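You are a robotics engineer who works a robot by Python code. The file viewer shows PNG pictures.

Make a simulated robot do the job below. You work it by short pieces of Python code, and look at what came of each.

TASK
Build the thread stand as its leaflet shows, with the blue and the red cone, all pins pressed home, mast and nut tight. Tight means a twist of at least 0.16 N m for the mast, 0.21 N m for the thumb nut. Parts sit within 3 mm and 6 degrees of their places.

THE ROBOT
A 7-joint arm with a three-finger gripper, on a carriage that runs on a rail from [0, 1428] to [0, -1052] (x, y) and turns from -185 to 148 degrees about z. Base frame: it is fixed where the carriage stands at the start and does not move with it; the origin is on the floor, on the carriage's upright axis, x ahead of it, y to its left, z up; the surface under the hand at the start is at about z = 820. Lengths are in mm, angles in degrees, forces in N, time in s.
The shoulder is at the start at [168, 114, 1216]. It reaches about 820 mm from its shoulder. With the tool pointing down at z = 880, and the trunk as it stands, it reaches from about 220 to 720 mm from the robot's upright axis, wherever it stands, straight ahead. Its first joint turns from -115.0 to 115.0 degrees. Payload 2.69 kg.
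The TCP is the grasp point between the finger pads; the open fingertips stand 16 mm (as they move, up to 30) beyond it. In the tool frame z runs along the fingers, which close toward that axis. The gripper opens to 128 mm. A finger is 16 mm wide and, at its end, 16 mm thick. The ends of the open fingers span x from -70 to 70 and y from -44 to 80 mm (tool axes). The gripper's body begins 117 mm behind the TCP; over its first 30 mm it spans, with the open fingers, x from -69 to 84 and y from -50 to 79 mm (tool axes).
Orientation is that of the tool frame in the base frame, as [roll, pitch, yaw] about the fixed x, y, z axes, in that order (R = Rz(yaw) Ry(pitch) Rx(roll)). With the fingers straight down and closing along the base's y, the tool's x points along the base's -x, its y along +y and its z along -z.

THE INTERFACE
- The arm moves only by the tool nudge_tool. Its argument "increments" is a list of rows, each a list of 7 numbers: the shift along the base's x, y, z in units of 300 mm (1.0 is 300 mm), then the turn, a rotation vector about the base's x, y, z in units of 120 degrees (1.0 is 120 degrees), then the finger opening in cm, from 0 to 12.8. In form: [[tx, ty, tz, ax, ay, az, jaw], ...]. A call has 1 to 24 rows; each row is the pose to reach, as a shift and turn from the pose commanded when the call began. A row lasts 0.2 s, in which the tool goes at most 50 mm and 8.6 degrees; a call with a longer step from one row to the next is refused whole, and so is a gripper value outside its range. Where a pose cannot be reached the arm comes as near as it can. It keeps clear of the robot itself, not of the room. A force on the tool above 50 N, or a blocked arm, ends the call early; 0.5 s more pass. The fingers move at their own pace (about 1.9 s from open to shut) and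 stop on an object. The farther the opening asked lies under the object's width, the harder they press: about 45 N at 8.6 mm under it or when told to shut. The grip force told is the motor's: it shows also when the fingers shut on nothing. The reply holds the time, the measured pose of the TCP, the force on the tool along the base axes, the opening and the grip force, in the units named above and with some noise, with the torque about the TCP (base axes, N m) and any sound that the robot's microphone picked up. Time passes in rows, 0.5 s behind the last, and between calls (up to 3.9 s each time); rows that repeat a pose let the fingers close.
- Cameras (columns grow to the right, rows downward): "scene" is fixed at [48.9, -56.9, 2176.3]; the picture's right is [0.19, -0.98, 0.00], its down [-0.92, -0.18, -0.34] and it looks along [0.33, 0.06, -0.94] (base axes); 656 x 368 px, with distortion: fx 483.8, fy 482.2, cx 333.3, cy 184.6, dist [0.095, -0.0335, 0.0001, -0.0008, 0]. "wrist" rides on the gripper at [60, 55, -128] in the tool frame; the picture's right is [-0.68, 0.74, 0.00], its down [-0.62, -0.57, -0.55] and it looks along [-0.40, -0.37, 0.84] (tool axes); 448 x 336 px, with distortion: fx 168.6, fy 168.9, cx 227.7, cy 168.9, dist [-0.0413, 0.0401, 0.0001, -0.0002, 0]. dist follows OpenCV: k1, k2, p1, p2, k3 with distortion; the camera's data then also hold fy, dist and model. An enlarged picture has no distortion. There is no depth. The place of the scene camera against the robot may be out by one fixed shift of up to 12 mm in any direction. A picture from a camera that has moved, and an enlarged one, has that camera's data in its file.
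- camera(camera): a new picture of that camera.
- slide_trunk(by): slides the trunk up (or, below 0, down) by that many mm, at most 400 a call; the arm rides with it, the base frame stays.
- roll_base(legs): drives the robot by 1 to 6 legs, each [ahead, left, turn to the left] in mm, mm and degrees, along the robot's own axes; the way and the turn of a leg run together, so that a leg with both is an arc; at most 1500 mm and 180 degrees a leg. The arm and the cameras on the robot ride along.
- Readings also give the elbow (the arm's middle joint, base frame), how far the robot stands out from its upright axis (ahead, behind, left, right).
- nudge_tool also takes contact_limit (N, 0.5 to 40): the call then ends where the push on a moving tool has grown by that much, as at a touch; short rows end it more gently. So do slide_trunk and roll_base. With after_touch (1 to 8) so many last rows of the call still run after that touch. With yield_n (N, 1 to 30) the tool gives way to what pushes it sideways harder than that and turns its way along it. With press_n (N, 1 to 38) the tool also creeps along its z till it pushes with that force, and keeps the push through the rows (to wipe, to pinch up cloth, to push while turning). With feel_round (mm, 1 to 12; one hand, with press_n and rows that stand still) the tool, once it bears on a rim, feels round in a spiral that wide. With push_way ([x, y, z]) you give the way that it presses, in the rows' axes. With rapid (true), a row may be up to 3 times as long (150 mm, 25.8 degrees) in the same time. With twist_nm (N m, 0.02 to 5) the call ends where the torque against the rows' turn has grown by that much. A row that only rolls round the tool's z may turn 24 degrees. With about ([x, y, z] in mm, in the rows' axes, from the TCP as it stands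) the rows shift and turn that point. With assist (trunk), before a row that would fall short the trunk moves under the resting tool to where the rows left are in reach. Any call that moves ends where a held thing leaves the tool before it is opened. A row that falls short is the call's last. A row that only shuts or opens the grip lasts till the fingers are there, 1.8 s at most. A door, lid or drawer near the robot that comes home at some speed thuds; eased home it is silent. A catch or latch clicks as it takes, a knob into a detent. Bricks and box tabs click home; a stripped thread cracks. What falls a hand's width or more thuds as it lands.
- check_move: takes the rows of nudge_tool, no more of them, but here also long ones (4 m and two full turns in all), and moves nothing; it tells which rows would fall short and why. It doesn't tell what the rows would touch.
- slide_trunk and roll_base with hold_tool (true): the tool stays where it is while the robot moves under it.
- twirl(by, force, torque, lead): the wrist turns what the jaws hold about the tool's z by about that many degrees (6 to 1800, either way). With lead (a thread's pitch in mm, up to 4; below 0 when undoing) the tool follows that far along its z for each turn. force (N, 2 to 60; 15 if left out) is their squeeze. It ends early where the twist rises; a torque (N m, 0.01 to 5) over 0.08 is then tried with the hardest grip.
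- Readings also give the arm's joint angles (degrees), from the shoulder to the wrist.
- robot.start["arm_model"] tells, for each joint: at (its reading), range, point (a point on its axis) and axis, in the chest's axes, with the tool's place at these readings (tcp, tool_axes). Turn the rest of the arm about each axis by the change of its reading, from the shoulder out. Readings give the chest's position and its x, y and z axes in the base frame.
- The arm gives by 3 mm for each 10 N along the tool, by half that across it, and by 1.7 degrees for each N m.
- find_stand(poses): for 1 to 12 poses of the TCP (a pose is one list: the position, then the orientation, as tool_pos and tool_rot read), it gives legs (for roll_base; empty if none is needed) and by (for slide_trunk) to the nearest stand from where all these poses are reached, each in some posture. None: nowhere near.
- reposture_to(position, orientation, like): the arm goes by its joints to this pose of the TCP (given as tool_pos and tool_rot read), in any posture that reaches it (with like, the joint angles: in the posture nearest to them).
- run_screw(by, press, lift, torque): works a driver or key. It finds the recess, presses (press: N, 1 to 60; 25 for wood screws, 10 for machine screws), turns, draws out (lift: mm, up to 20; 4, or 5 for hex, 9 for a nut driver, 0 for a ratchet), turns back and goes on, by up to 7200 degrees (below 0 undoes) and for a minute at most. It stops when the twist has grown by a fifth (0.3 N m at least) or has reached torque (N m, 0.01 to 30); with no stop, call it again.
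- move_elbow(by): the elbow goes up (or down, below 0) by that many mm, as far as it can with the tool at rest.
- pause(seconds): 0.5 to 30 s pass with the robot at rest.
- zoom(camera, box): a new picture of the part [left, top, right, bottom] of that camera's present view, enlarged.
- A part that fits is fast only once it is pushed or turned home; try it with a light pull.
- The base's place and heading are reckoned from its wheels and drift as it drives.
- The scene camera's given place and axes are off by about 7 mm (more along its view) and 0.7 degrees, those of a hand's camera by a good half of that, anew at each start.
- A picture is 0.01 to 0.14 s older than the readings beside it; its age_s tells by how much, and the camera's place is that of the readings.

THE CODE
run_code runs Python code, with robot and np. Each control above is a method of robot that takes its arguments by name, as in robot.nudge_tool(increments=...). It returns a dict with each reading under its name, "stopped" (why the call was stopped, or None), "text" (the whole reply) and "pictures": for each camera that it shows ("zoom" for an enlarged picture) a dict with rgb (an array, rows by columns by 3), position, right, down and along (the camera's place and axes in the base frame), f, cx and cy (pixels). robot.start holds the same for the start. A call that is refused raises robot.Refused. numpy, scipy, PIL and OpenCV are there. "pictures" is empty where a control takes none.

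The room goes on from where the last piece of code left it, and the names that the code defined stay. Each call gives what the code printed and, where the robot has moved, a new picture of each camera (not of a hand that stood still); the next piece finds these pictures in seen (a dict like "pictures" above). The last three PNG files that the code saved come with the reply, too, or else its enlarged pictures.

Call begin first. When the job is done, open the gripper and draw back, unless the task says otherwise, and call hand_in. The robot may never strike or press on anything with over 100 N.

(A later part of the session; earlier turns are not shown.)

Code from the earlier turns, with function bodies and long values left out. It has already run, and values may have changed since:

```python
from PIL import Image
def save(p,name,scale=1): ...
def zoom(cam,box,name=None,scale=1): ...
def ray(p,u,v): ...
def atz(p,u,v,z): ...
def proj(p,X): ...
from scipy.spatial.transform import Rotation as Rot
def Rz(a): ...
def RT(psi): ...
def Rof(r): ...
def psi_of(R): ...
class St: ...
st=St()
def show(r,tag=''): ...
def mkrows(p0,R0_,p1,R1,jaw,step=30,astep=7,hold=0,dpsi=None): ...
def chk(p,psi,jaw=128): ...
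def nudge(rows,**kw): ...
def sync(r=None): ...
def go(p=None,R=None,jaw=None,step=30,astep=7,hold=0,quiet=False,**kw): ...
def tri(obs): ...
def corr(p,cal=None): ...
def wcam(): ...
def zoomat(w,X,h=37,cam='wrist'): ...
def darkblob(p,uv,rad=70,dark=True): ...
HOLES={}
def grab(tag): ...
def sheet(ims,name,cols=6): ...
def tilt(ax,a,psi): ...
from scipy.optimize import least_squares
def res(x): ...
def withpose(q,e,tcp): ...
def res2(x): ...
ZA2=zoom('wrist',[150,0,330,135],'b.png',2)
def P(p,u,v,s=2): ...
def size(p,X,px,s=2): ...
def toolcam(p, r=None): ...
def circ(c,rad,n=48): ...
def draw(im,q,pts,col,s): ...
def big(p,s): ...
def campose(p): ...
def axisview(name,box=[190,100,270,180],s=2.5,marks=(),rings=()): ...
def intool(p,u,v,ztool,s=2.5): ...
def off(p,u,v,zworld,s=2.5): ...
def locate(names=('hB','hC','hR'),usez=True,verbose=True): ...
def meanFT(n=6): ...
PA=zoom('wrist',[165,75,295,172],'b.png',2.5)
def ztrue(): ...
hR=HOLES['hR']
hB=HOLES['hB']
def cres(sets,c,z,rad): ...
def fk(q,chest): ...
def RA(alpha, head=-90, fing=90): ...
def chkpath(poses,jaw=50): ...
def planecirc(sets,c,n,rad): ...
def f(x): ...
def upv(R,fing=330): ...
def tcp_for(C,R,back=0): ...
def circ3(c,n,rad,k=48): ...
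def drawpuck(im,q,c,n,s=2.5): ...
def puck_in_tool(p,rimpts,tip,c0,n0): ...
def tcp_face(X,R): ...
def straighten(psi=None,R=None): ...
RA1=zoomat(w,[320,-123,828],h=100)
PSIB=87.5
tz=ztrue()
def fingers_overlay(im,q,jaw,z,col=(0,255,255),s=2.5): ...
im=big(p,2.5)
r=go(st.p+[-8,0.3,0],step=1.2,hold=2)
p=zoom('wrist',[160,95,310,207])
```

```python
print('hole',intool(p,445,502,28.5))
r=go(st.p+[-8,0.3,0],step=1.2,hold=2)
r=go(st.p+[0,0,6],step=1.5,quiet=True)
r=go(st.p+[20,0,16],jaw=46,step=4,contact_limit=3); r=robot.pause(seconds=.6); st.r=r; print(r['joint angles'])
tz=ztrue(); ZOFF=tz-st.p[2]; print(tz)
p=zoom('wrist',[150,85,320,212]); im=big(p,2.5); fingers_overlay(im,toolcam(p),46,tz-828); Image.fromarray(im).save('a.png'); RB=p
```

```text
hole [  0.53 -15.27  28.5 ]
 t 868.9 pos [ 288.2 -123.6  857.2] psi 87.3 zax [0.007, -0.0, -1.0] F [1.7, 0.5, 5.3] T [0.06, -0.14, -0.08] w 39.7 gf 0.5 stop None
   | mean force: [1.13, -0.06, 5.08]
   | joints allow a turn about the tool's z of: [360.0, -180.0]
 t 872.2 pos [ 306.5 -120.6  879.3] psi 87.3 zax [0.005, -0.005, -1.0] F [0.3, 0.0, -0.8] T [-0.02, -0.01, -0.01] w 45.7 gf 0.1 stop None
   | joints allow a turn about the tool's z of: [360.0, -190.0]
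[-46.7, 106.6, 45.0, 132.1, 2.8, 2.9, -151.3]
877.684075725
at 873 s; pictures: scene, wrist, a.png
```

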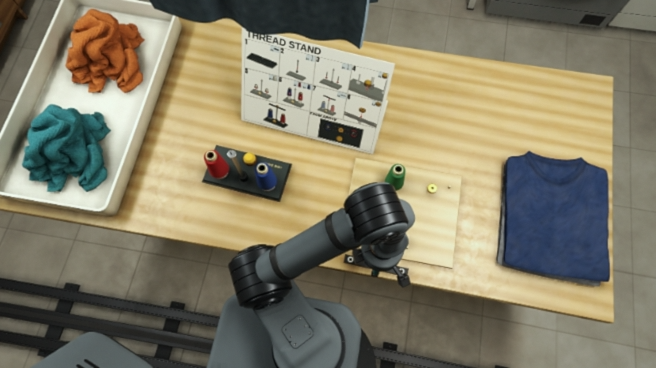

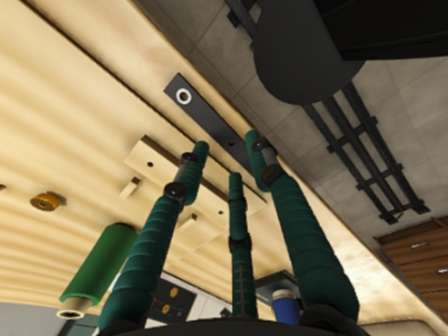

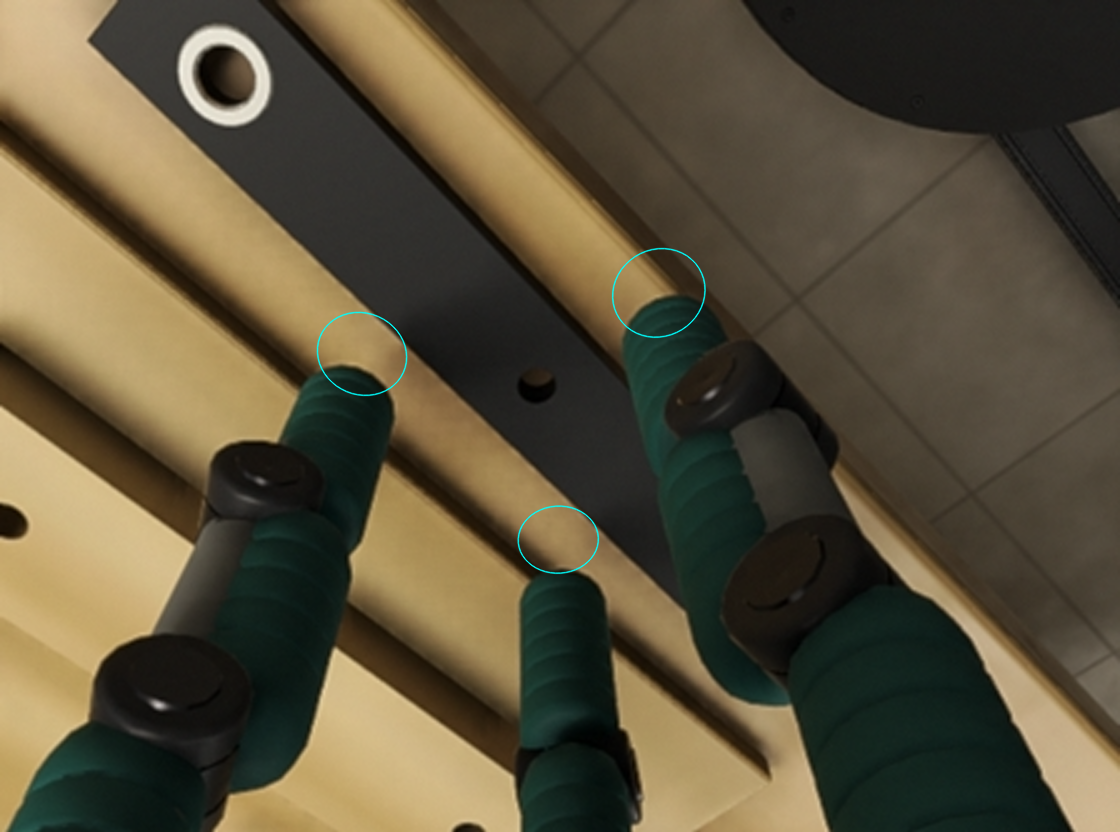

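```python
zt=tz-828.2
Hh=intool(RB,537,385,zt); Ee=intool(RB,225,75,zt-0.7); print(Hh,Ee,np.degrees(np.arctan2(Ee[1]-Hh[1],Ee[0]-Hh[0])))
print('bar +x edge',intool(RB,90,42,zt),intool(RB,480,425,zt),intool(RB,680,605,zt))
print('board edge top',intool(RB,10,145,zt),intool(RB,450,520,zt),intool(RB,770,778,zt))
print('world',atz(*P(RB,537,385,2.5),828.2))
```

```text
[ 1.23  3.93 49.48] [73.37  3.16 48.78] -0.6056967431327857
bar +x edge [90.41 -8.73 49.48] [ 2.29 -9.37 49.48] [-55.95  -7.21  49.48]
board edge top [ 90.04 -31.01  49.48] [ -8.97 -28.1   49.48] [-109.8   -22.24   49.48]
world [ 304.9 -123.2  828.2]
at 873 s; pictures: none, as the robot has not moved
```

```python
cur=st.p.copy()
shift=st.R@np.array([Hh[0],Hh[1]+14,0])
r=go([cur[0]+shift[0],cur[1]+shift[1],866],jaw=40,step=4,contact_limit=3,quiet=True)
r=go([st.p[0],st.p[1],852],step=0.8,contact_limit=2.5); print('touch',ztrue())
r=go(st.p+[0,0,-1.5],step=0.5,hold=2,quiet=True)
r=go(st.p+[-5,0.2,0],step=1.0,hold=2)
r=go(st.p+[0,0,6],step=1.5,quiet=True)
r=go(st.p+[21.5,-0.9,4],jaw=45,step=4,contact_limit=3); r=robot.pause(seconds=.6); st.r=r; print(r['joint angles'])
tz=ztrue(); ZOFF=tz-st.p[2]; print(tz)
p=zoom('wrist',[150,85,320,212]); im=big(p,2.5); fingers_overlay(im,toolcam(p),45,tz-828); Image.fromarray(im).save('a.png'); RB=p
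```

```text
STOP t 877.1 pos [ 289.1 -121.9  857.4] psi 87.4 zax [0.007, -0.004, -1.0] F [0.6, -0.7, -0.7] T [0.01, -0.03, 0.03] w 39.2 gf 0.1 stop stopped in row 12: the force on the tool changed by as much as was asked; the commanded pose now lies on the row's line, as far along as the tool got
   | joints allow a turn about the tool's z of: [360.0, -180.0]
   | stopped in row 12: the force on the tool changed by as much as was asked; the commanded pose now lies on the row's line, as far along as the tool got
touch 856.898936205
 t 879.7 pos [ 284.6 -120.7  857.6] psi 87.4 zax [0.007, -0.004, -1.0] F [0.7, 0.3, 2.8] T [0.08, -0.05, -0.04] w 39.2 gf 0.0 stop None
   | mean force: [0.89, -0.56, 1.96]
   | joints allow a turn about the tool's z of: [360.0, -180.0]
 t 882.3 pos [ 304.5 -122.3  866.8] psi 87.3 zax [0.005, -0.004, -1.0] F [-1.0, -0.8, -0.1] T [0.04, 0.02, -0.01] w 45.2 gf 0.0 stop None
   | joints allow a turn about the tool's z of: [360.0, -190.0]
[-50.4, 110.2, 48.0, 129.0, 3.1, 3.0, -151.6]
865.500985905
at 883 s; pictures: scene, wrist, a.png
```

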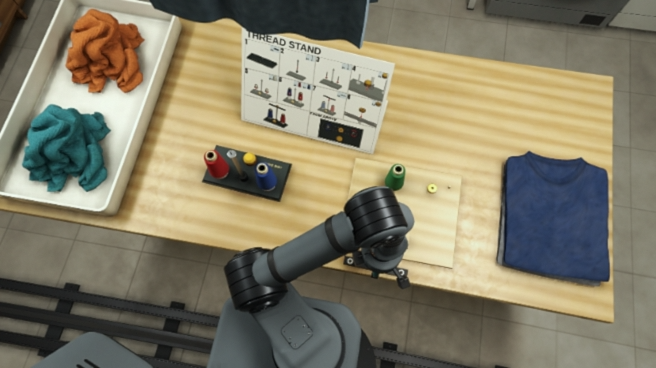

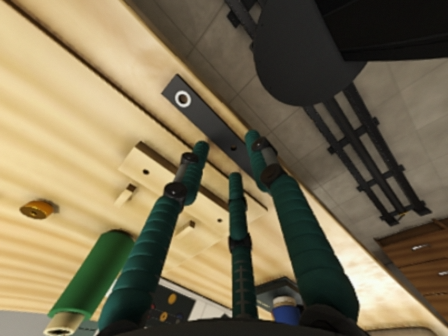

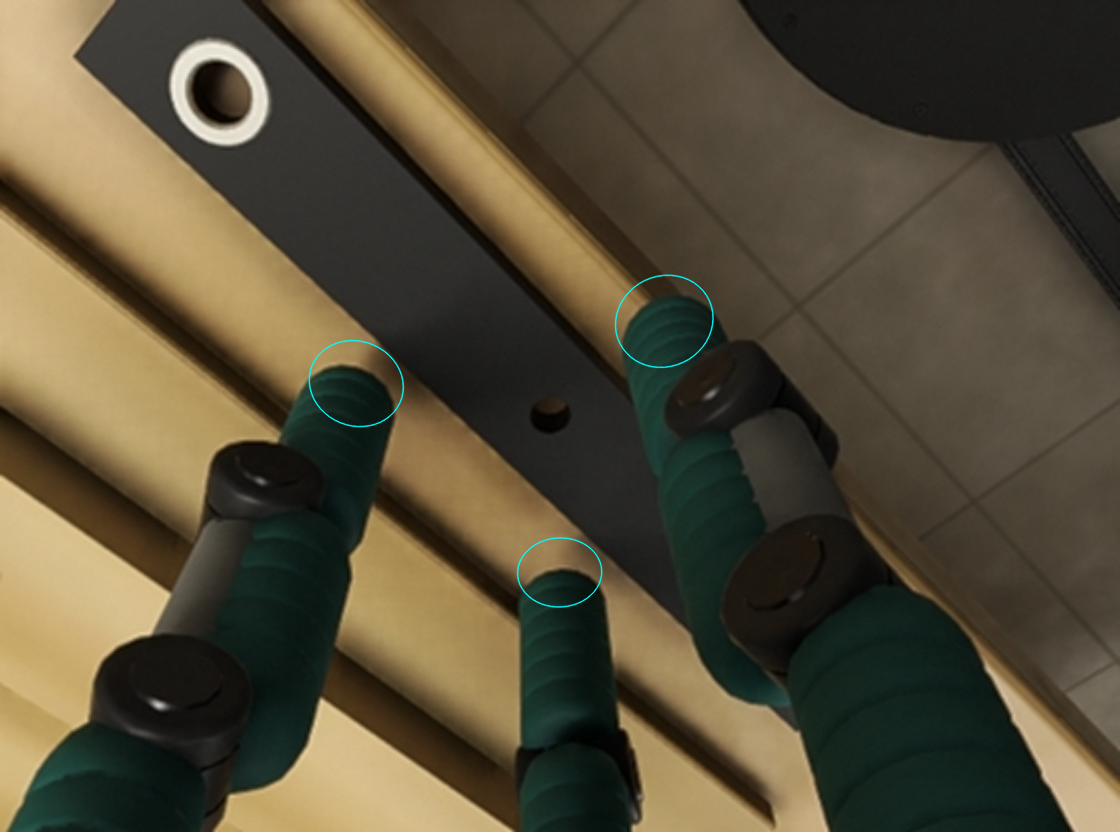

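```python
zt=tz-828.2
Hh=intool(RB,550,415,zt); Ee=intool(RB,220,92,zt-0.7); print(Hh,Ee)
print('bar +x edge',intool(RB,76,56,zt),intool(RB,380,345,zt),intool(RB,680,620,zt))
print('board edge top',intool(RB,10,207,zt),intool(RB,450,565,zt))
shift=st.R@np.array([Hh[0],Hh[1]-7.2,0]); XY=st.p[:2]+shift[:2]
r=go([*XY,860],step=2,contact_limit=3,quiet=True)
r=go([*XY,846],step=0.8,contact_limit=2.5); tz=ztrue(); print('touch',tz)
if tz<850.5:
    r=go(st.p+[0,0,0.9],step=1,quiet=True)
    r=go(jaw=40,hold=1,quiet=True)
    r=go(jaw=27,hold=3); tz=ztrue(); BZ=tz-828.2; print('BZ',BZ)
    r=go(st.p+[0,0,25],step=3,contact_limit=6); r=robot.pause(seconds=.8); st.r=r; show(r)
p=zoom('wrist',[140,85,330,227]); save(p,'a.png',2.5); RB=p
```

```text
[-0.15  5.49 37.3 ] [71.94  4.54 36.6 ]
bar +x edge [89.1  -7.26 37.3 ] [28.63 -6.97 37.3 ] [-50.68  -5.03  37.3 ]
board edge top [ 83.22 -33.03  37.3 ] [-11.13 -29.31  37.3 ]
STOP t 887.8 pos [ 306.4 -121.5  849.8] psi 87.4 zax [0.003, -0.004, -1.0] F [-0.1, 0.3, 1.0] T [0.0, 0.0, 0.0] w 45.3 gf 0.0 stop stopped in row 16: the force on the tool changed by as much as was asked; the commanded pose now lies on the row's line, as far along as the tool got
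   | joints allow a turn about the tool's z of: [360.0, -190.0]
   | stopped in row 16: the force on the tool changed by as much as was asked; the commanded pose now lies on the row's line, as far along as the tool got
touch 848.4489397599999
 t 890.6 pos [ 307.2 -121.6  850.8] psi 87.4 zax [0.007, -0.007, -1.0] F [0.2, -0.4, 0.7] T [0.03, 0.0, 0.0] w 36.8 gf 36.3 stop None
   | mean force: [0.1, -0.14, 0.3]
   | joints allow a turn about the tool's z of: [360.0, -190.0]
BZ 21.81173592499988
 t 892.8 pos [ 307.2 -123.6  876.4] psi 87.4 zax [0.007, -0.007, -1.0] F [-1.1, -0.3, -0.4] T [0.0, -0.03, 0.02] w 36.8 gf 35.9 stop None
   | joints allow a turn about the tool's z of: [360.0, -190.0]
 t 893.6 pos [ 307.1 -123.5  876.1] psi 87.4 zax [0.007, -0.006, -1.0] F [0.0, -0.3, -0.6] T [0.01, -0.04, 0.02] w 36.8 gf 36.3 stop None
   | mean force: [-0.01, -0.11, -0.04]
at 894 s; pictures: scene, wrist, a.png
```

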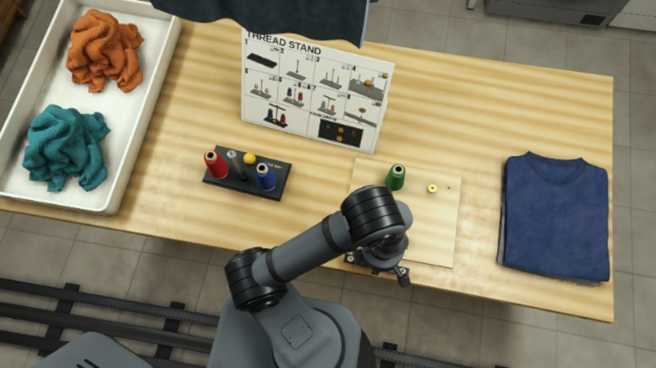

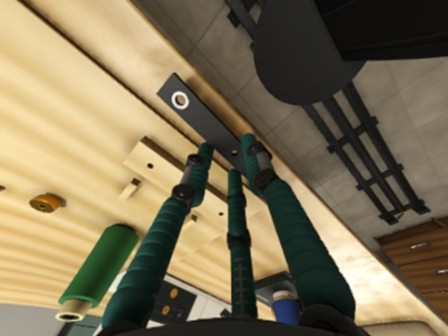

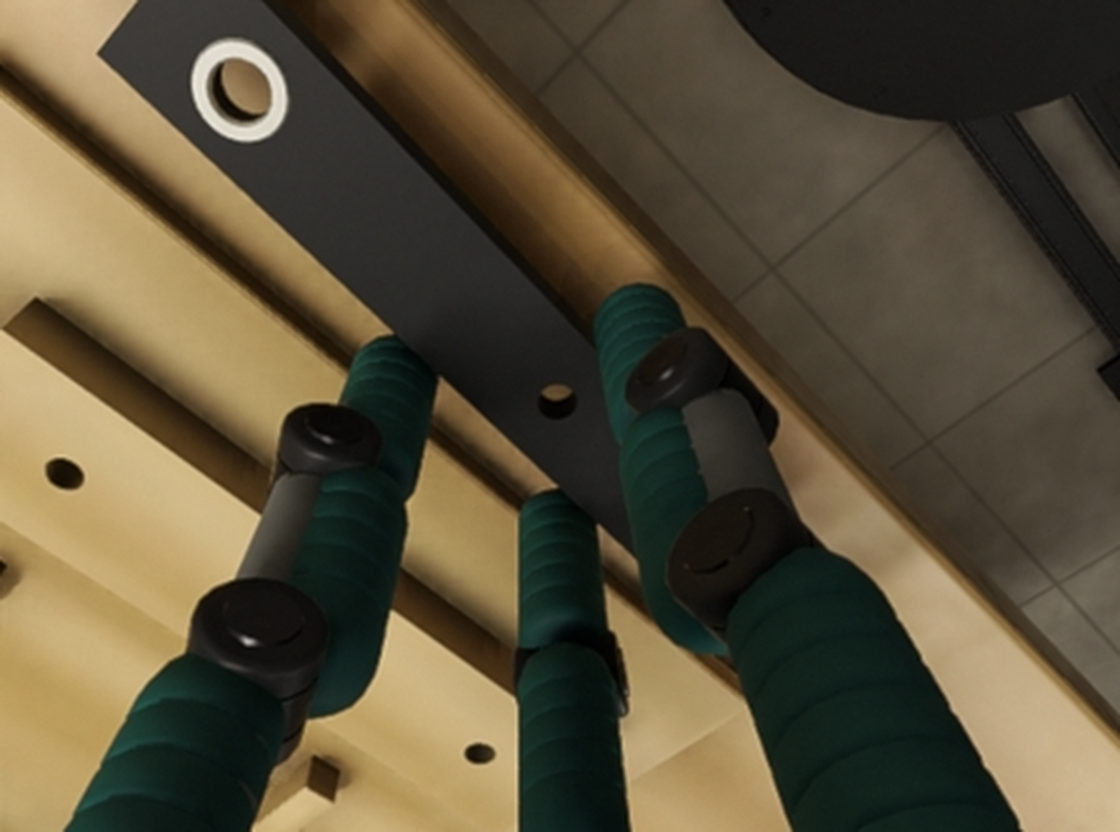

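```python
print('hole in tool',intool(RB,558,401,BZ),'eye',intool(RB,240,91,BZ-0.7))
go([st.p[0],st.p[1],930],step=8,contact_limit=5,quiet=True)
r=go([400,-125,950],R=90,step=12); r=robot.pause(seconds=.6); st.r=r; print(r['joint angles'])
print(atz(*P(ZA2,515,380),838),atz(*P(ZA2,568,457),838),atz(*P(ZA2,340,547),838),atz(*P(ZA2,393,610),838))
print(tri([P(RA1,686,786,2.5),P(ZA2,513,380)]))
r=go([455,-125,920],step=12,contact_limit=3); r=robot.pause(seconds=.6); st.r=r; print(r['joint angles'])
p=zoom('wrist',[140,75,330,217]); save(p,'a.png',2.5); RC_=p
```

```text
hole in tool [ 0.66  7.33 21.81] eye [72.33  6.77 21.11]
 t 898.4 pos [ 400.  -125.4  949.3] psi 90.1 zax [0.002, 0.0, -1.0] F [-0.5, -0.7, 0.5] T [-0.02, -0.02, -0.02] w 36.8 gf 43.7 stop None
   | joints allow a turn about the tool's z of: [310.0, -30.0]
[-45.1, 91.5, 35.5, 117.7, -7.7, 31.1, -144.4]
[432.8  -77.25 838.  ] [471.03 -78.18 838.  ] [ 432.67 -176.22  838.  ] [ 470.27 -177.92  838.  ]
(array([431.86, -77.1 , 839.28]), [0.83, 0.83])
 t 902.0 pos [ 455.7 -125.5  920.3] psi 90.1 zax [0.002, 0.0, -1.0] F [0.4, 0.0, -1.1] T [0.03, 0.01, -0.02] w 36.8 gf 43.8 stop None
   | joints allow a turn about the tool's z of: [310.0, -30.0]
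[-42.4, 82.6, 44.1, 108.1, -8.0, 32.1, -138.5]
at 903 s; pictures: scene, wrist, a.png
```

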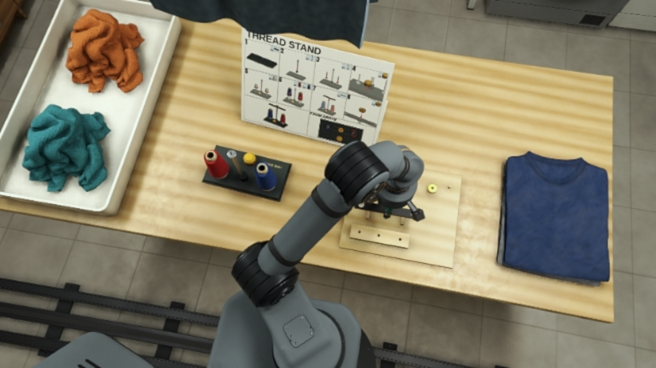

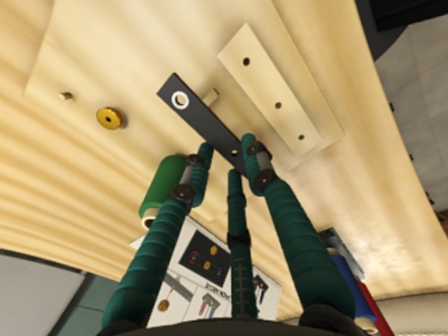

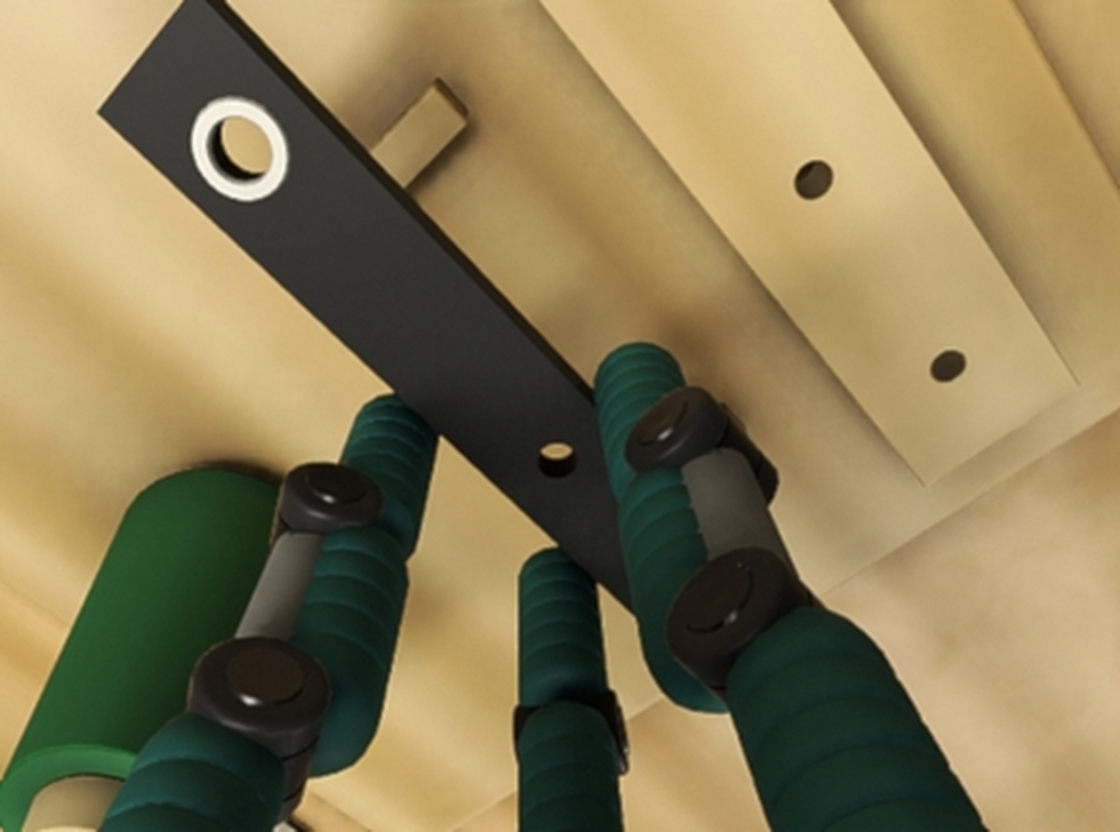

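```python
go([457.3,-127,880],step=8,contact_limit=3,quiet=True)
r=go([457.3,-127,864],step=0.8,contact_limit=2.5); r=robot.pause(seconds=.6); st.r=r; tz=ztrue(); print('touch',tz)
BARTOP=tz-BZ
r=go(jaw=46,hold=3)
r=go(st.p+[0,0,30],step=5,contact_limit=3,quiet=True)
p=zoom('wrist',[140,75,330,217]); save(p,'b.png',2.5)
go([st.p[0],st.p[1],1000],step=20,quiet=True)
go([460,50,1110],R=40,step=25,quiet=True)
MS=HOLES['stud']
go([MS[0]-1.3,MS[1],1110],R=30,jaw=44,step=25,quiet=True)
r=go([MS[0]-1.3,MS[1],1080],step=10,contact_limit=3); r=robot.pause(seconds=.6); st.r=r; print(r['joint angles'])
tz=ztrue(); ZOFF=tz-st.p[2]; print(tz)
MA=axisview('a.png',box=[185,95,275,163],rings=[(tz-1019.3,10.9),(tz-1037.8,2.5),(tz-864,12.7)])
```

```text
STOP t 907.7 pos [ 458.3 -128.3  873.2] psi 90.1 zax [0.002, 0.0, -1.0] F [0.0, -0.8, -0.3] T [-0.03, -0.02, -0.02] w 36.8 gf 43.7 stop stopped in row 13: the force on the tool changed by as much as was asked; the commanded pose now lies on the row's line, as far along as the tool got
   | joints allow a turn about the tool's z of: [310.0, -40.0]
   | stopped in row 13: the force on the tool changed by as much as was asked; the commanded pose now lies on the row's line, as far along as the tool got
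touch 871.4379495750001
 t 909.5 pos [ 458.3 -128.4  873.1] psi 90.1 zax [0.002, 0.0, -1.0] F [0.1, -0.6, -0.3] T [0.01, -0.01, -0.03] w 45.9 gf 0.0 stop None
   | mean force: [-0.01, -0.03, 0.1]
   | joints allow a turn about the tool's z of: [310.0, -40.0]
 t 919.3 pos [ 485.8  297.1 1079.5] psi 30.1 zax [-0.001, -0.002, -1.0] F [-0.5, -0.4, 0.0] T [-0.01, -0.01, 0.02] w 43.9 gf 0.2 stop None
   | joints allow a turn about the tool's z of: [210.0, -150.0]
[-70.0, 48.4, 31.0, 86.8, -20.5, 73.3, -28.8]
1077.7839483349999
at 920 s; pictures: scene, wrist, b.png, a.png
```

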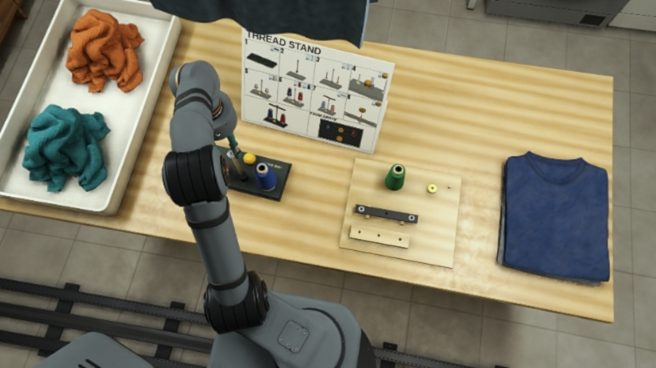

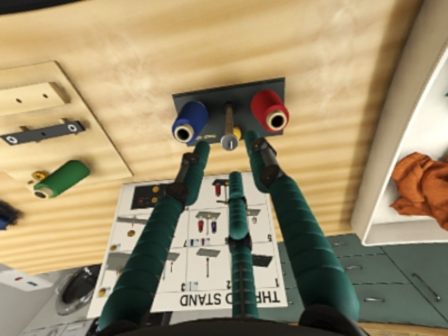

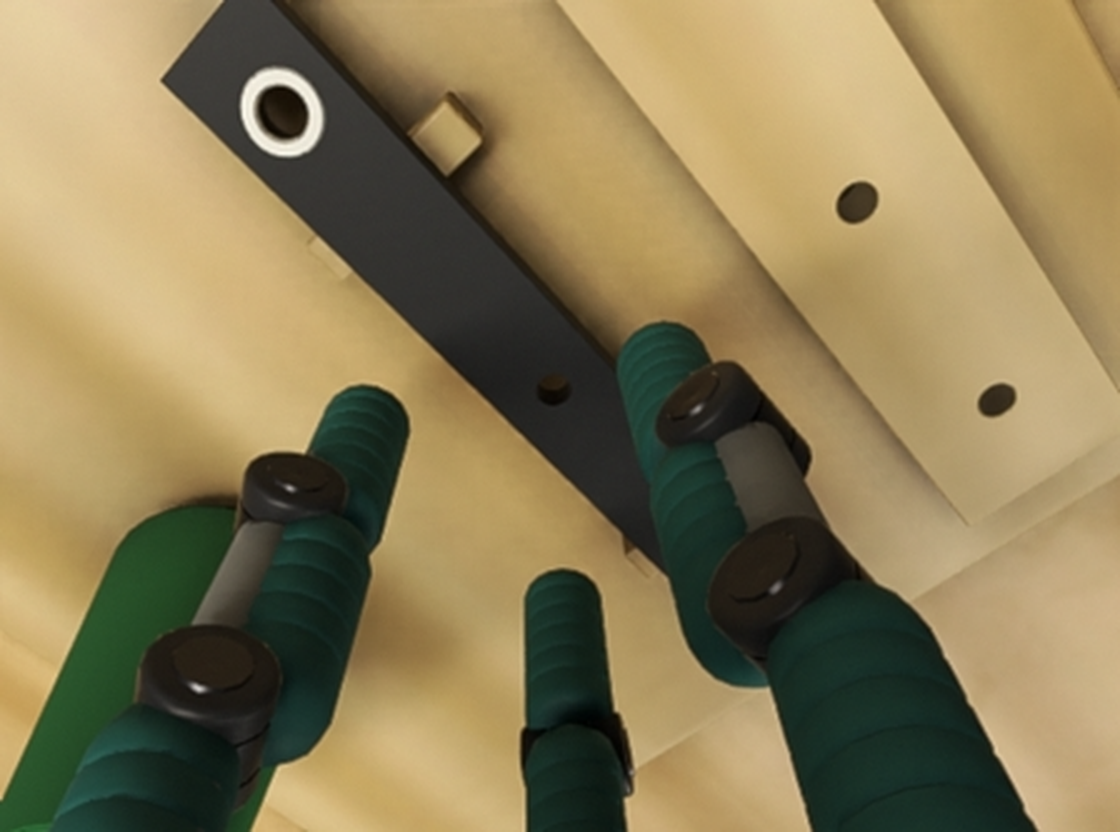

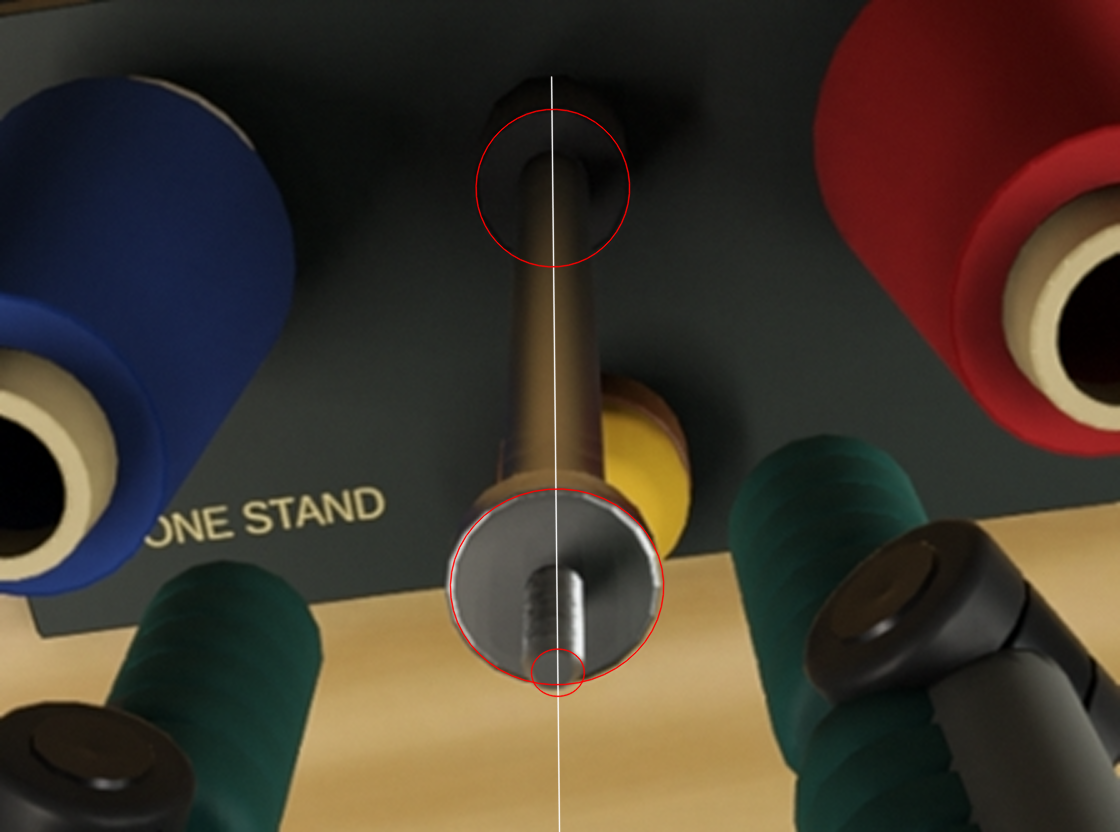

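```python
d=off(MA,554,587,1019.3); print(d)
XY=st.p[:2]+d
r=go([*XY,1030-ZOFF],step=8,contact_limit=3,quiet=True)
F0,T0=meanFT(8); print(F0,T0.round(3).tolist())
go(jaw=28,hold=1,quiet=True); go(jaw=0,hold=3)
F,Tq=meanFT(6); print(F,(Tq-T0).round(3).tolist())
psi0=psi_of(Rof(st.r))
for k in range(1,13):
    go(R=Rz(-0.35)@st.R,quiet=True)
    F,Tq=meanFT(6); print(round(k*0.35,2),F,(Tq-T0).round(3).tolist(),'psi %.1f'%(psi_of(Rof(st.r))-psi0),[l for l in st.r['text'].split('\n') if 'heard' in l])
    if abs(Tq[2]-T0[2])>0.275: break
```

```text
[-0.29 -0.19]
[-0.1  -0.15  0.03] [-0.005, -0.005, -0.005]
 t 928.9 pos [ 485.7  298.3 1031.3] psi 30.1 zax [-0.001, -0.002, -1.0] F [1.7, -1.5, 0.3] T [0.01, -0.02, -0.05] w 21.0 gf 44.8 stop None
   | mean force: [0.56, -0.78, 0.2]
   | joints allow a turn about the tool's z of: [210.0, -150.0]
[ 0.83 -1.24  0.09] [-0.03, -0.017, -0.025]
0.35 [ 0.45 -0.63  0.23] [-0.023, 0.028, 0.193] psi -0.0 []
0.7 [ 0.57 -0.45  0.17] [-0.033, 0.023, 0.208] psi -0.0 []
1.05 [ 0.17 -0.33 -0.03] [-0.197, -0.035, 0.275] psi -0.6 []
1.4 [ 0.26 -2.25 -0.15] [-0.052, 0.003, 0.288] psi -1.2 []
at 946 s; pictures: scene, wrist
```

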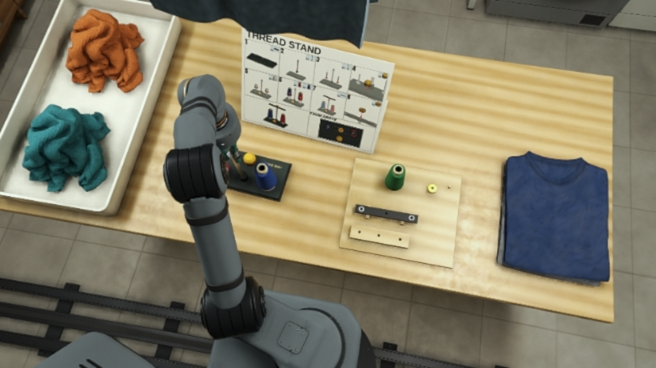

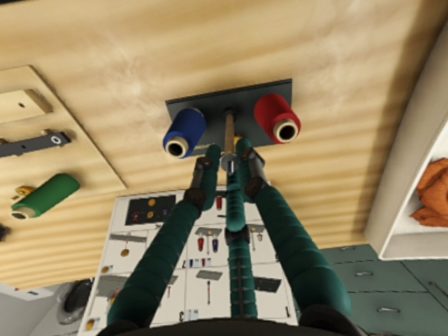

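```python
go(jaw=46,hold=3)
go([st.p[0],st.p[1],1110],step=15,contact_limit=3,quiet=True)
go([460,50,1110],R=60,step=30,quiet=True)
go([457.3,-127,1000],R=90,step=25,quiet=True)
r=go([457.3,-127,895],step=12,contact_limit=3,quiet=True); r=robot.pause(seconds=.6); st.r=r; show(r)
tz=ztrue(); ZOFF=tz-st.p[2]; print(tz,BARTOP)
p=zoom('wrist',[150,85,320,212]); im=big(p,2.5); fingers_overlay(im,toolcam(p),46,tz-BARTOP); Image.fromarray(im).save('a.png'); RB=p
```

```text
t 947.1 pos [ 485.1  297.2 1031.9] psi 28.9 zax [-0.003, -0.002, -1.0] F [-0.6, -0.5, -0.7] T [-0.02, -0.03, -0.01] w 45.8 gf 0.1 stop None
   | mean force: [-0.17, -0.42, 0.01]
   | joints allow a turn about the tool's z of: [210.0, -160.0]
 t 960.1 pos [ 457.  -126.   894.9] psi 89.9 zax [0.002, -0.0, -1.0] F [0.7, 1.0, 0.5] T [-0.04, -0.01, -0.02] w 45.8 gf 0.5 stop None
   | mean force: [0.07, -0.27, 0.1]
893.8508632549999 849.6262136500002
at 960 s; pictures: scene, wrist, a.png
```

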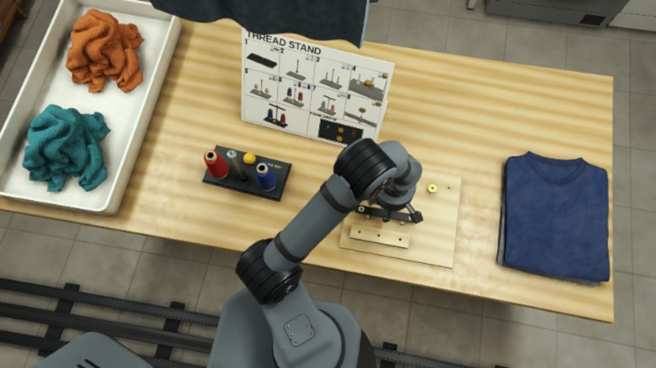

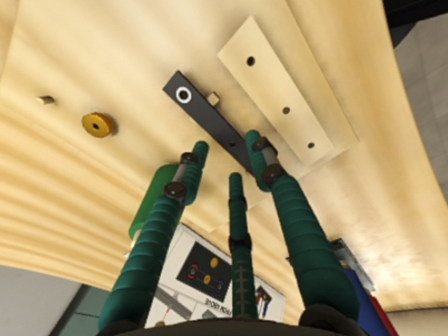

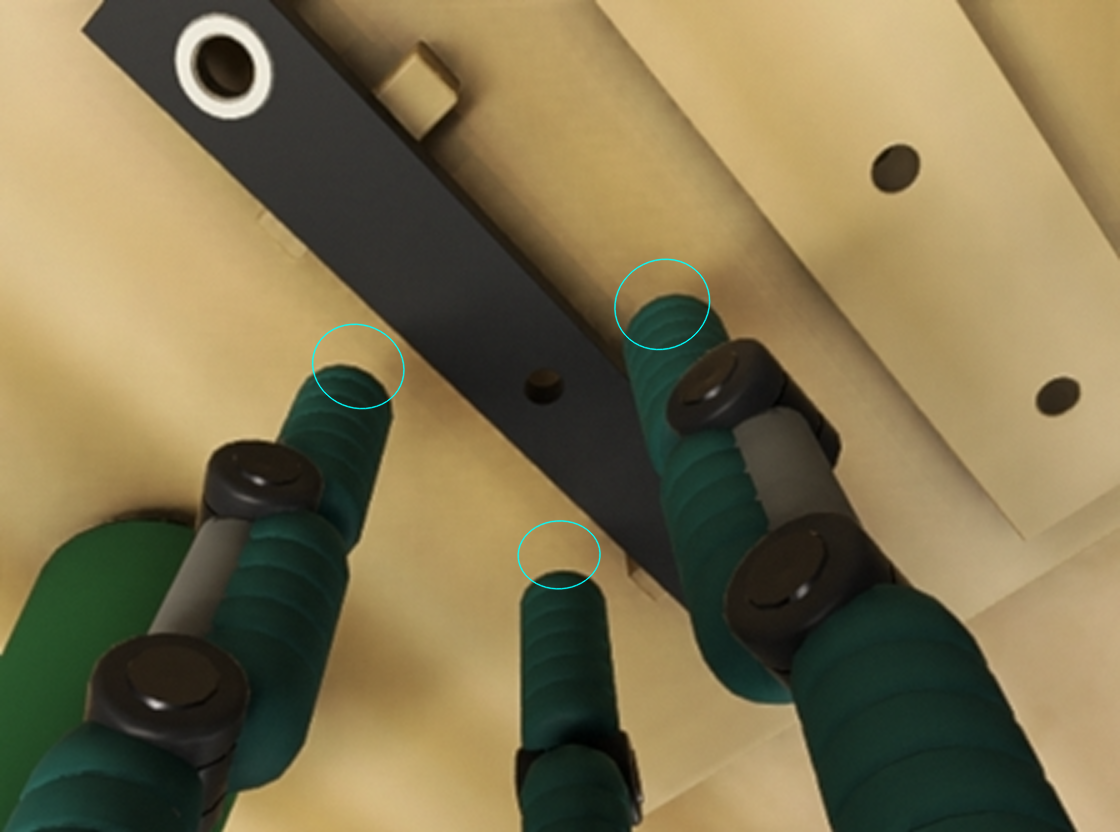

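```python
Hh=intool(RB,544,386,tz-BARTOP); print(Hh)
shift=st.R@np.array([Hh[0],Hh[1]-7.0,0]); XY=st.p[:2]+shift[:2]
r=go([*XY,BARTOP+20.5-ZOFF],step=3,contact_limit=3); r=robot.pause(seconds=.5); st.r=r
r=go(jaw=40,hold=1,quiet=True)
r=go(jaw=27,hold=3); tz=ztrue(); BZ=tz-BARTOP; print('BZ',BZ)
r=go(st.p+[0,0,25],step=4,contact_limit=6,quiet=True)
go([st.p[0],st.p[1],1100],step=20,quiet=True)
PSIM=90-np.degrees(np.arctan2(hR[0]-hB[0],hR[1]-hB[1])); print(PSIM)
RM=RT(PSIM)
pm=np.array([*MS[:2],0])-RM@np.array([0,7.3,0])-[1.3,0,0]
go([pm[0],pm[1],1100],R=RM,step=25,quiet=True)
r=go([pm[0],pm[1],1085],step=8,contact_limit=3,quiet=True); r=robot.pause(seconds=.6); st.r=r; show(r); print(r['joint angles'])
tz=ztrue(); ZOFF=tz-st.p[2]; print(tz)
p=zoom('wrist',[140,70,330,212]); save(p,'a.png',2.5); RB=p
p=zoom('wrist',[198,125,274,182]); save(p,'b.png',2.5); RB2=p
```

```text
[ 2.14  6.3  44.22]
 t 962.2 pos [ 457.7 -128.5  870.8] psi 89.9 zax [0.002, -0.0, -1.0] F [0.2, -0.9, 0.5] T [0.03, -0.01, 0.02] w 45.8 gf 0.0 stop None
   | joints allow a turn about the tool's z of: [310.0, -40.0]
 t 965.1 pos [ 457.6 -128.3  870.5] psi 89.9 zax [0.002, -0.0, -1.0] F [-0.1, 0.2, -0.2] T [-0.01, 0.0, -0.01] w 36.7 gf 37.1 stop None
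   | mean force: [0.04, -0.02, 0.02]
   | joints allow a turn about the tool's z of: [310.0, -40.0]
BZ 19.66726725999979
85.84983510271545
 t 975.1 pos [ 491.8  298.8 1084.9] psi 86.0 zax [0.004, 0.005, -1.0] F [-0.4, 0.5, -0.7] T [0.01, -0.01, 0.0] w 36.7 gf 37.0 stop None
   | mean force: [-0.18, 0.1, -0.59]
[-66.9, 45.2, 30.6, 86.5, -20.4, 73.9, -84.8]
1083.1622243250001
at 975 s; pictures: scene, wrist, a.png, b.png
```

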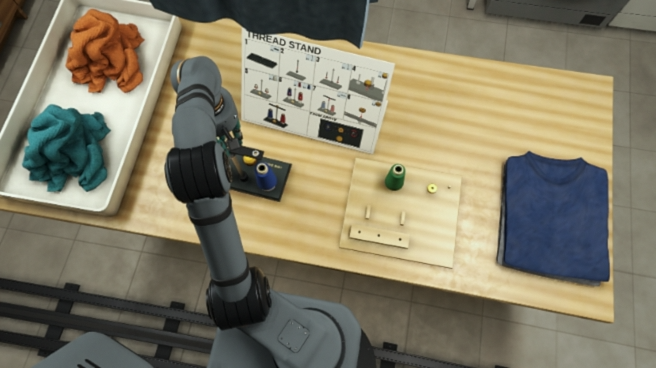

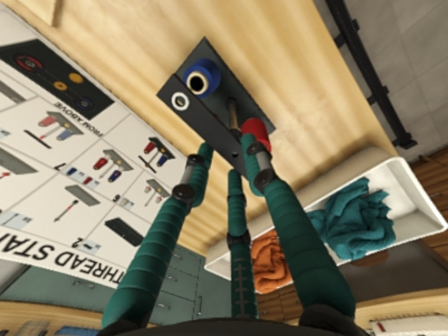

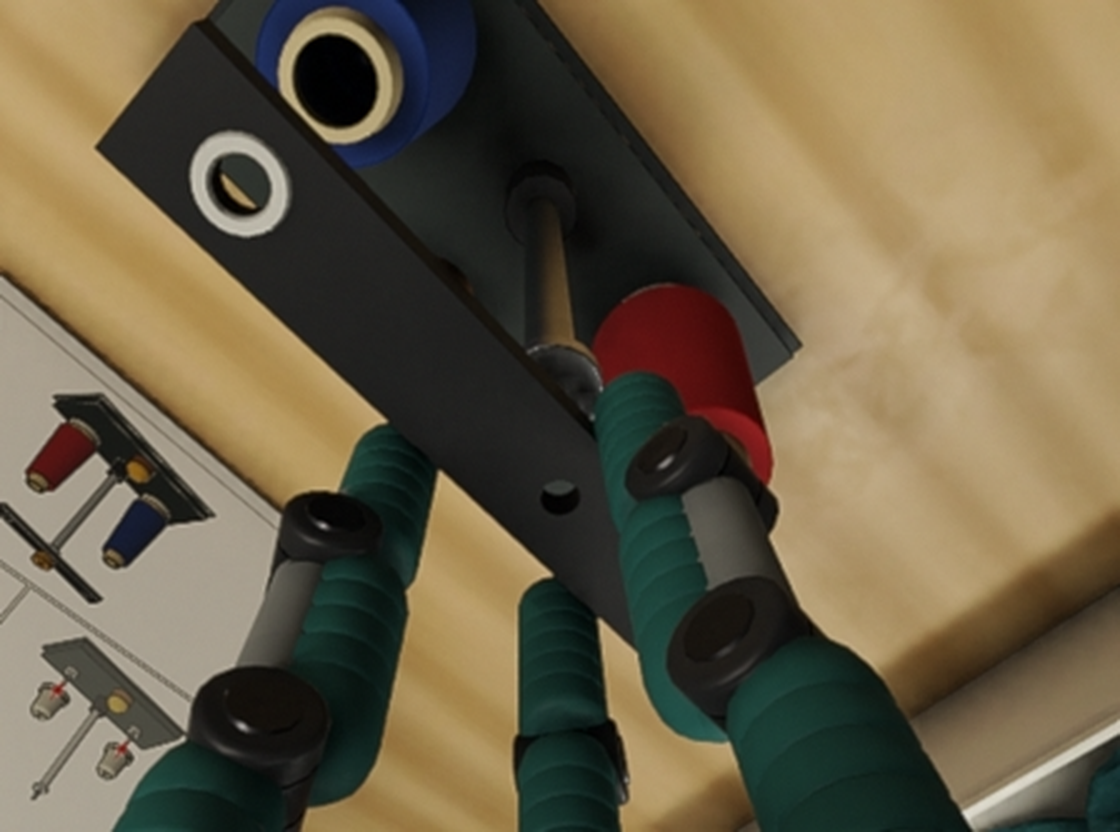

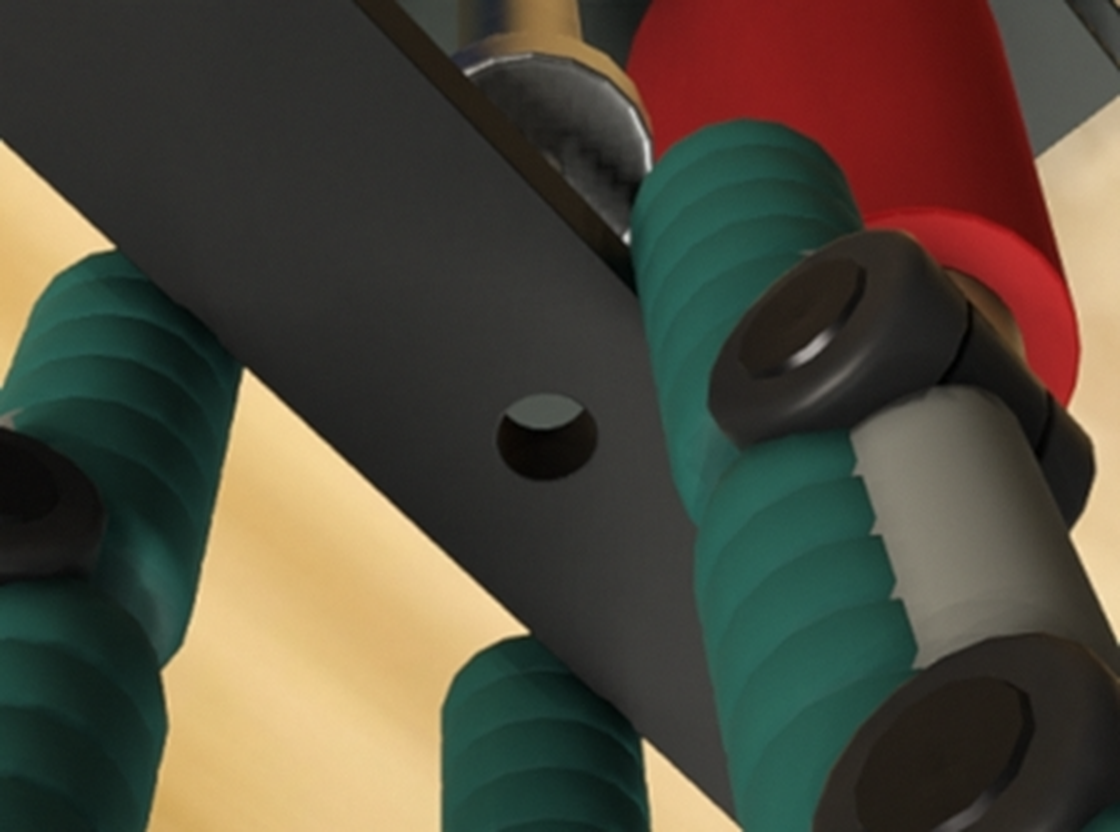

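```python
for z in [19,20,21]: print(z,intool(RB2,547,437,z),intool(RB,241,183,z-0.7))
Hh=intool(RB2,547,437,20.2)
arc=[(465,72),(500,57),(540,52),(580,61),(620,87),(646,125),(651,170),(635,222)]
Q=np.array([intool(RB2,u,v,tz-1019.3)[:2] for u,v in arc])
s_=least_squares(lambda x: np.linalg.norm(Q-x[:2],axis=1)-x[2],[0,7,11]); print(s_.x,s_.fun)
s_=least_squares(lambda x: np.linalg.norm(Q-x[:2],axis=1)-10.7,[0,7]); print(s_.x,s_.fun)
Rm=Rot.from_matrix([campose(RB2)[1],Rof(st.r)]).mean().as_matrix()
dd=Rm@np.array([*s_.x,tz-1019.3])-Rm@(Hh+[0,0,8]); print(dd)
XY=st.p[:2]+dd[:2]
r=go([*XY,1072-ZOFF],step=4,contact_limit=3,quiet=True); r=robot.pause(seconds=.6); st.r=r
tz=ztrue()
p=zoom('wrist',[198,125,274,182]); im=big(p,2.5); q=toolcam(p)
draw(im,q,circ([Hh[0],Hh[1],tz-1019.3],10.7),(255,0,0),2.5); draw(im,q,circ(Hh,3.5),(255,0,0),2.5); Image.fromarray(im).save('b.png'); RB2=p
```

```text
19 [ 0.11  7.38 19.  ] [71.69  7.38 18.3 ]
20 [-0.33  7.04 20.  ] [71.72  7.04 19.3 ]
21 [-0.77  6.7  21.  ] [71.75  6.7  20.3 ]
[ 1.15  8.4  10.31] [ 0.01 -0.03  0.02 -0.02 -0.01  0.08 -0.08  0.02]
[1.09 7.9 ] [-0.23 -0.13  0.03  0.07  0.1   0.13 -0.14 -0.25]
[ -0.92  -1.27 -35.67]
at 977 s; pictures: scene, wrist, b.png
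```

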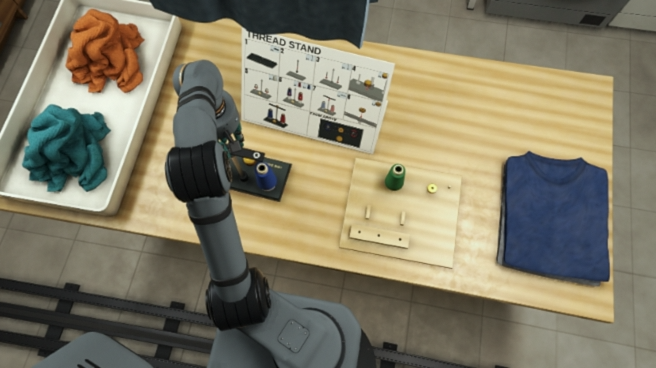

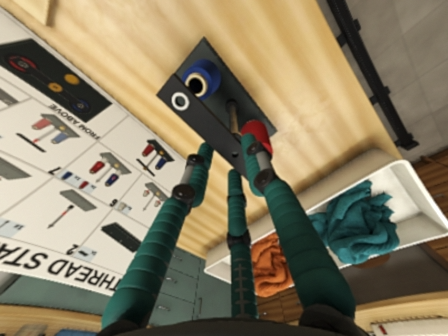

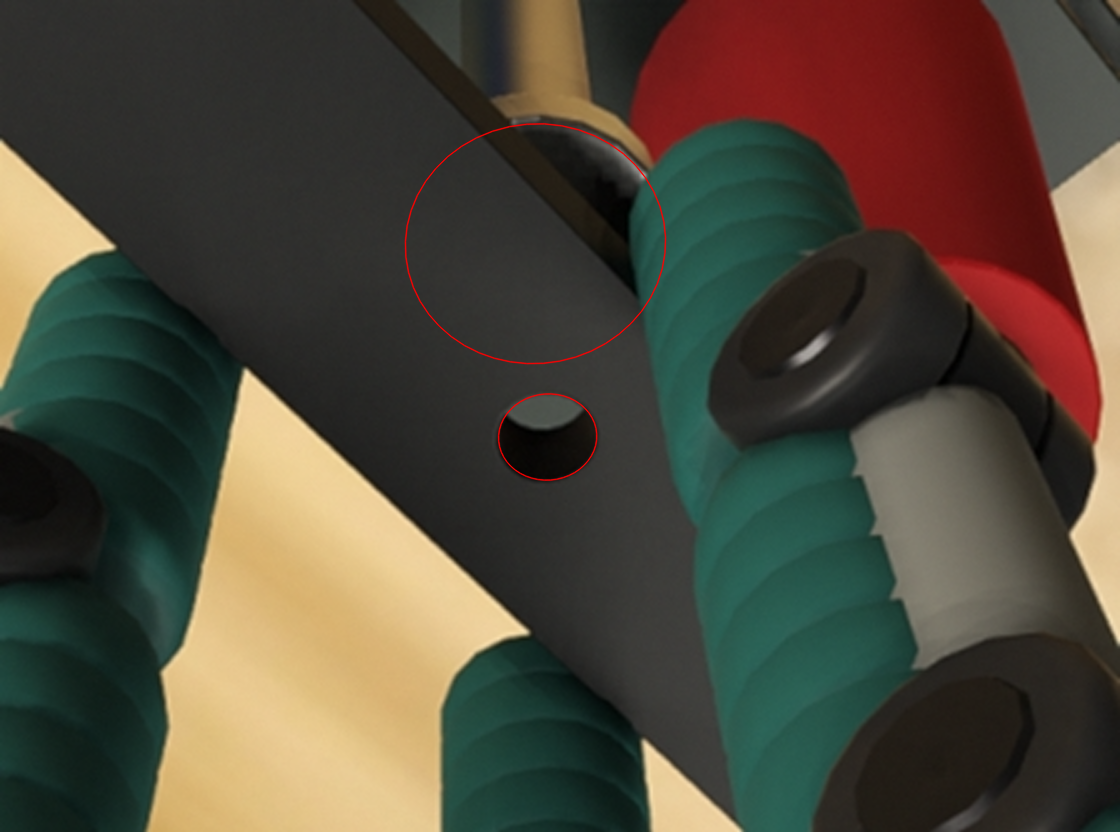

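```python
XY=st.p[:2]+(st.R@np.array([0.3,0.27,0]))[:2]
r=go([*XY,1056-ZOFF],step=0.8,contact_limit=3)
if not r['stopped']: r=go([*XY,1043-ZOFF],step=0.8,contact_limit=3.5)
r=robot.pause(seconds=.6); st.r=r; show(r); tz=ztrue(); print('bar bottom',tz-28.2)
p=zoom('wrist',[198,125,274,182]); save(p,'b.png',2.5); RB2=p
```

```text
t 981.0 pos [ 491.3  295.2 1056.2] psi 86.0 zax [0.004, 0.005, -1.0] F [0.0, 0.0, -0.8] T [0.01, -0.02, 0.01] w 36.7 gf 36.6 stop None
   | joints allow a turn about the tool's z of: [270.0, -100.0]
STOP t 984.4 pos [ 489.9  295.9 1049.3] psi 86.0 zax [0.004, 0.005, -1.0] F [0.4, 0.0, 1.2] T [-0.01, 0.0, 0.02] w 36.7 gf 36.6 stop stopped in row 14: the force on the tool changed by as much as was asked; the commanded pose now lies on the row's line, as far along as the tool got
   | joints allow a turn about the tool's z of: [270.0, -100.0]
   | stopped in row 14: the force on the tool changed by as much as was asked; the commanded pose now lies on the row's line, as far along as the tool got
 t 985.0 pos [ 489.9  295.9 1049.3] psi 86.0 zax [0.004, 0.005, -1.0] F [0.5, -0.8, -0.6] T [-0.02, -0.02, 0.02] w 36.7 gf 36.7 stop None
   | mean force: [0.47, -0.03, 0.0]
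bar bottom 1019.806789965
at 985 s; pictures: scene, wrist, b.png
```

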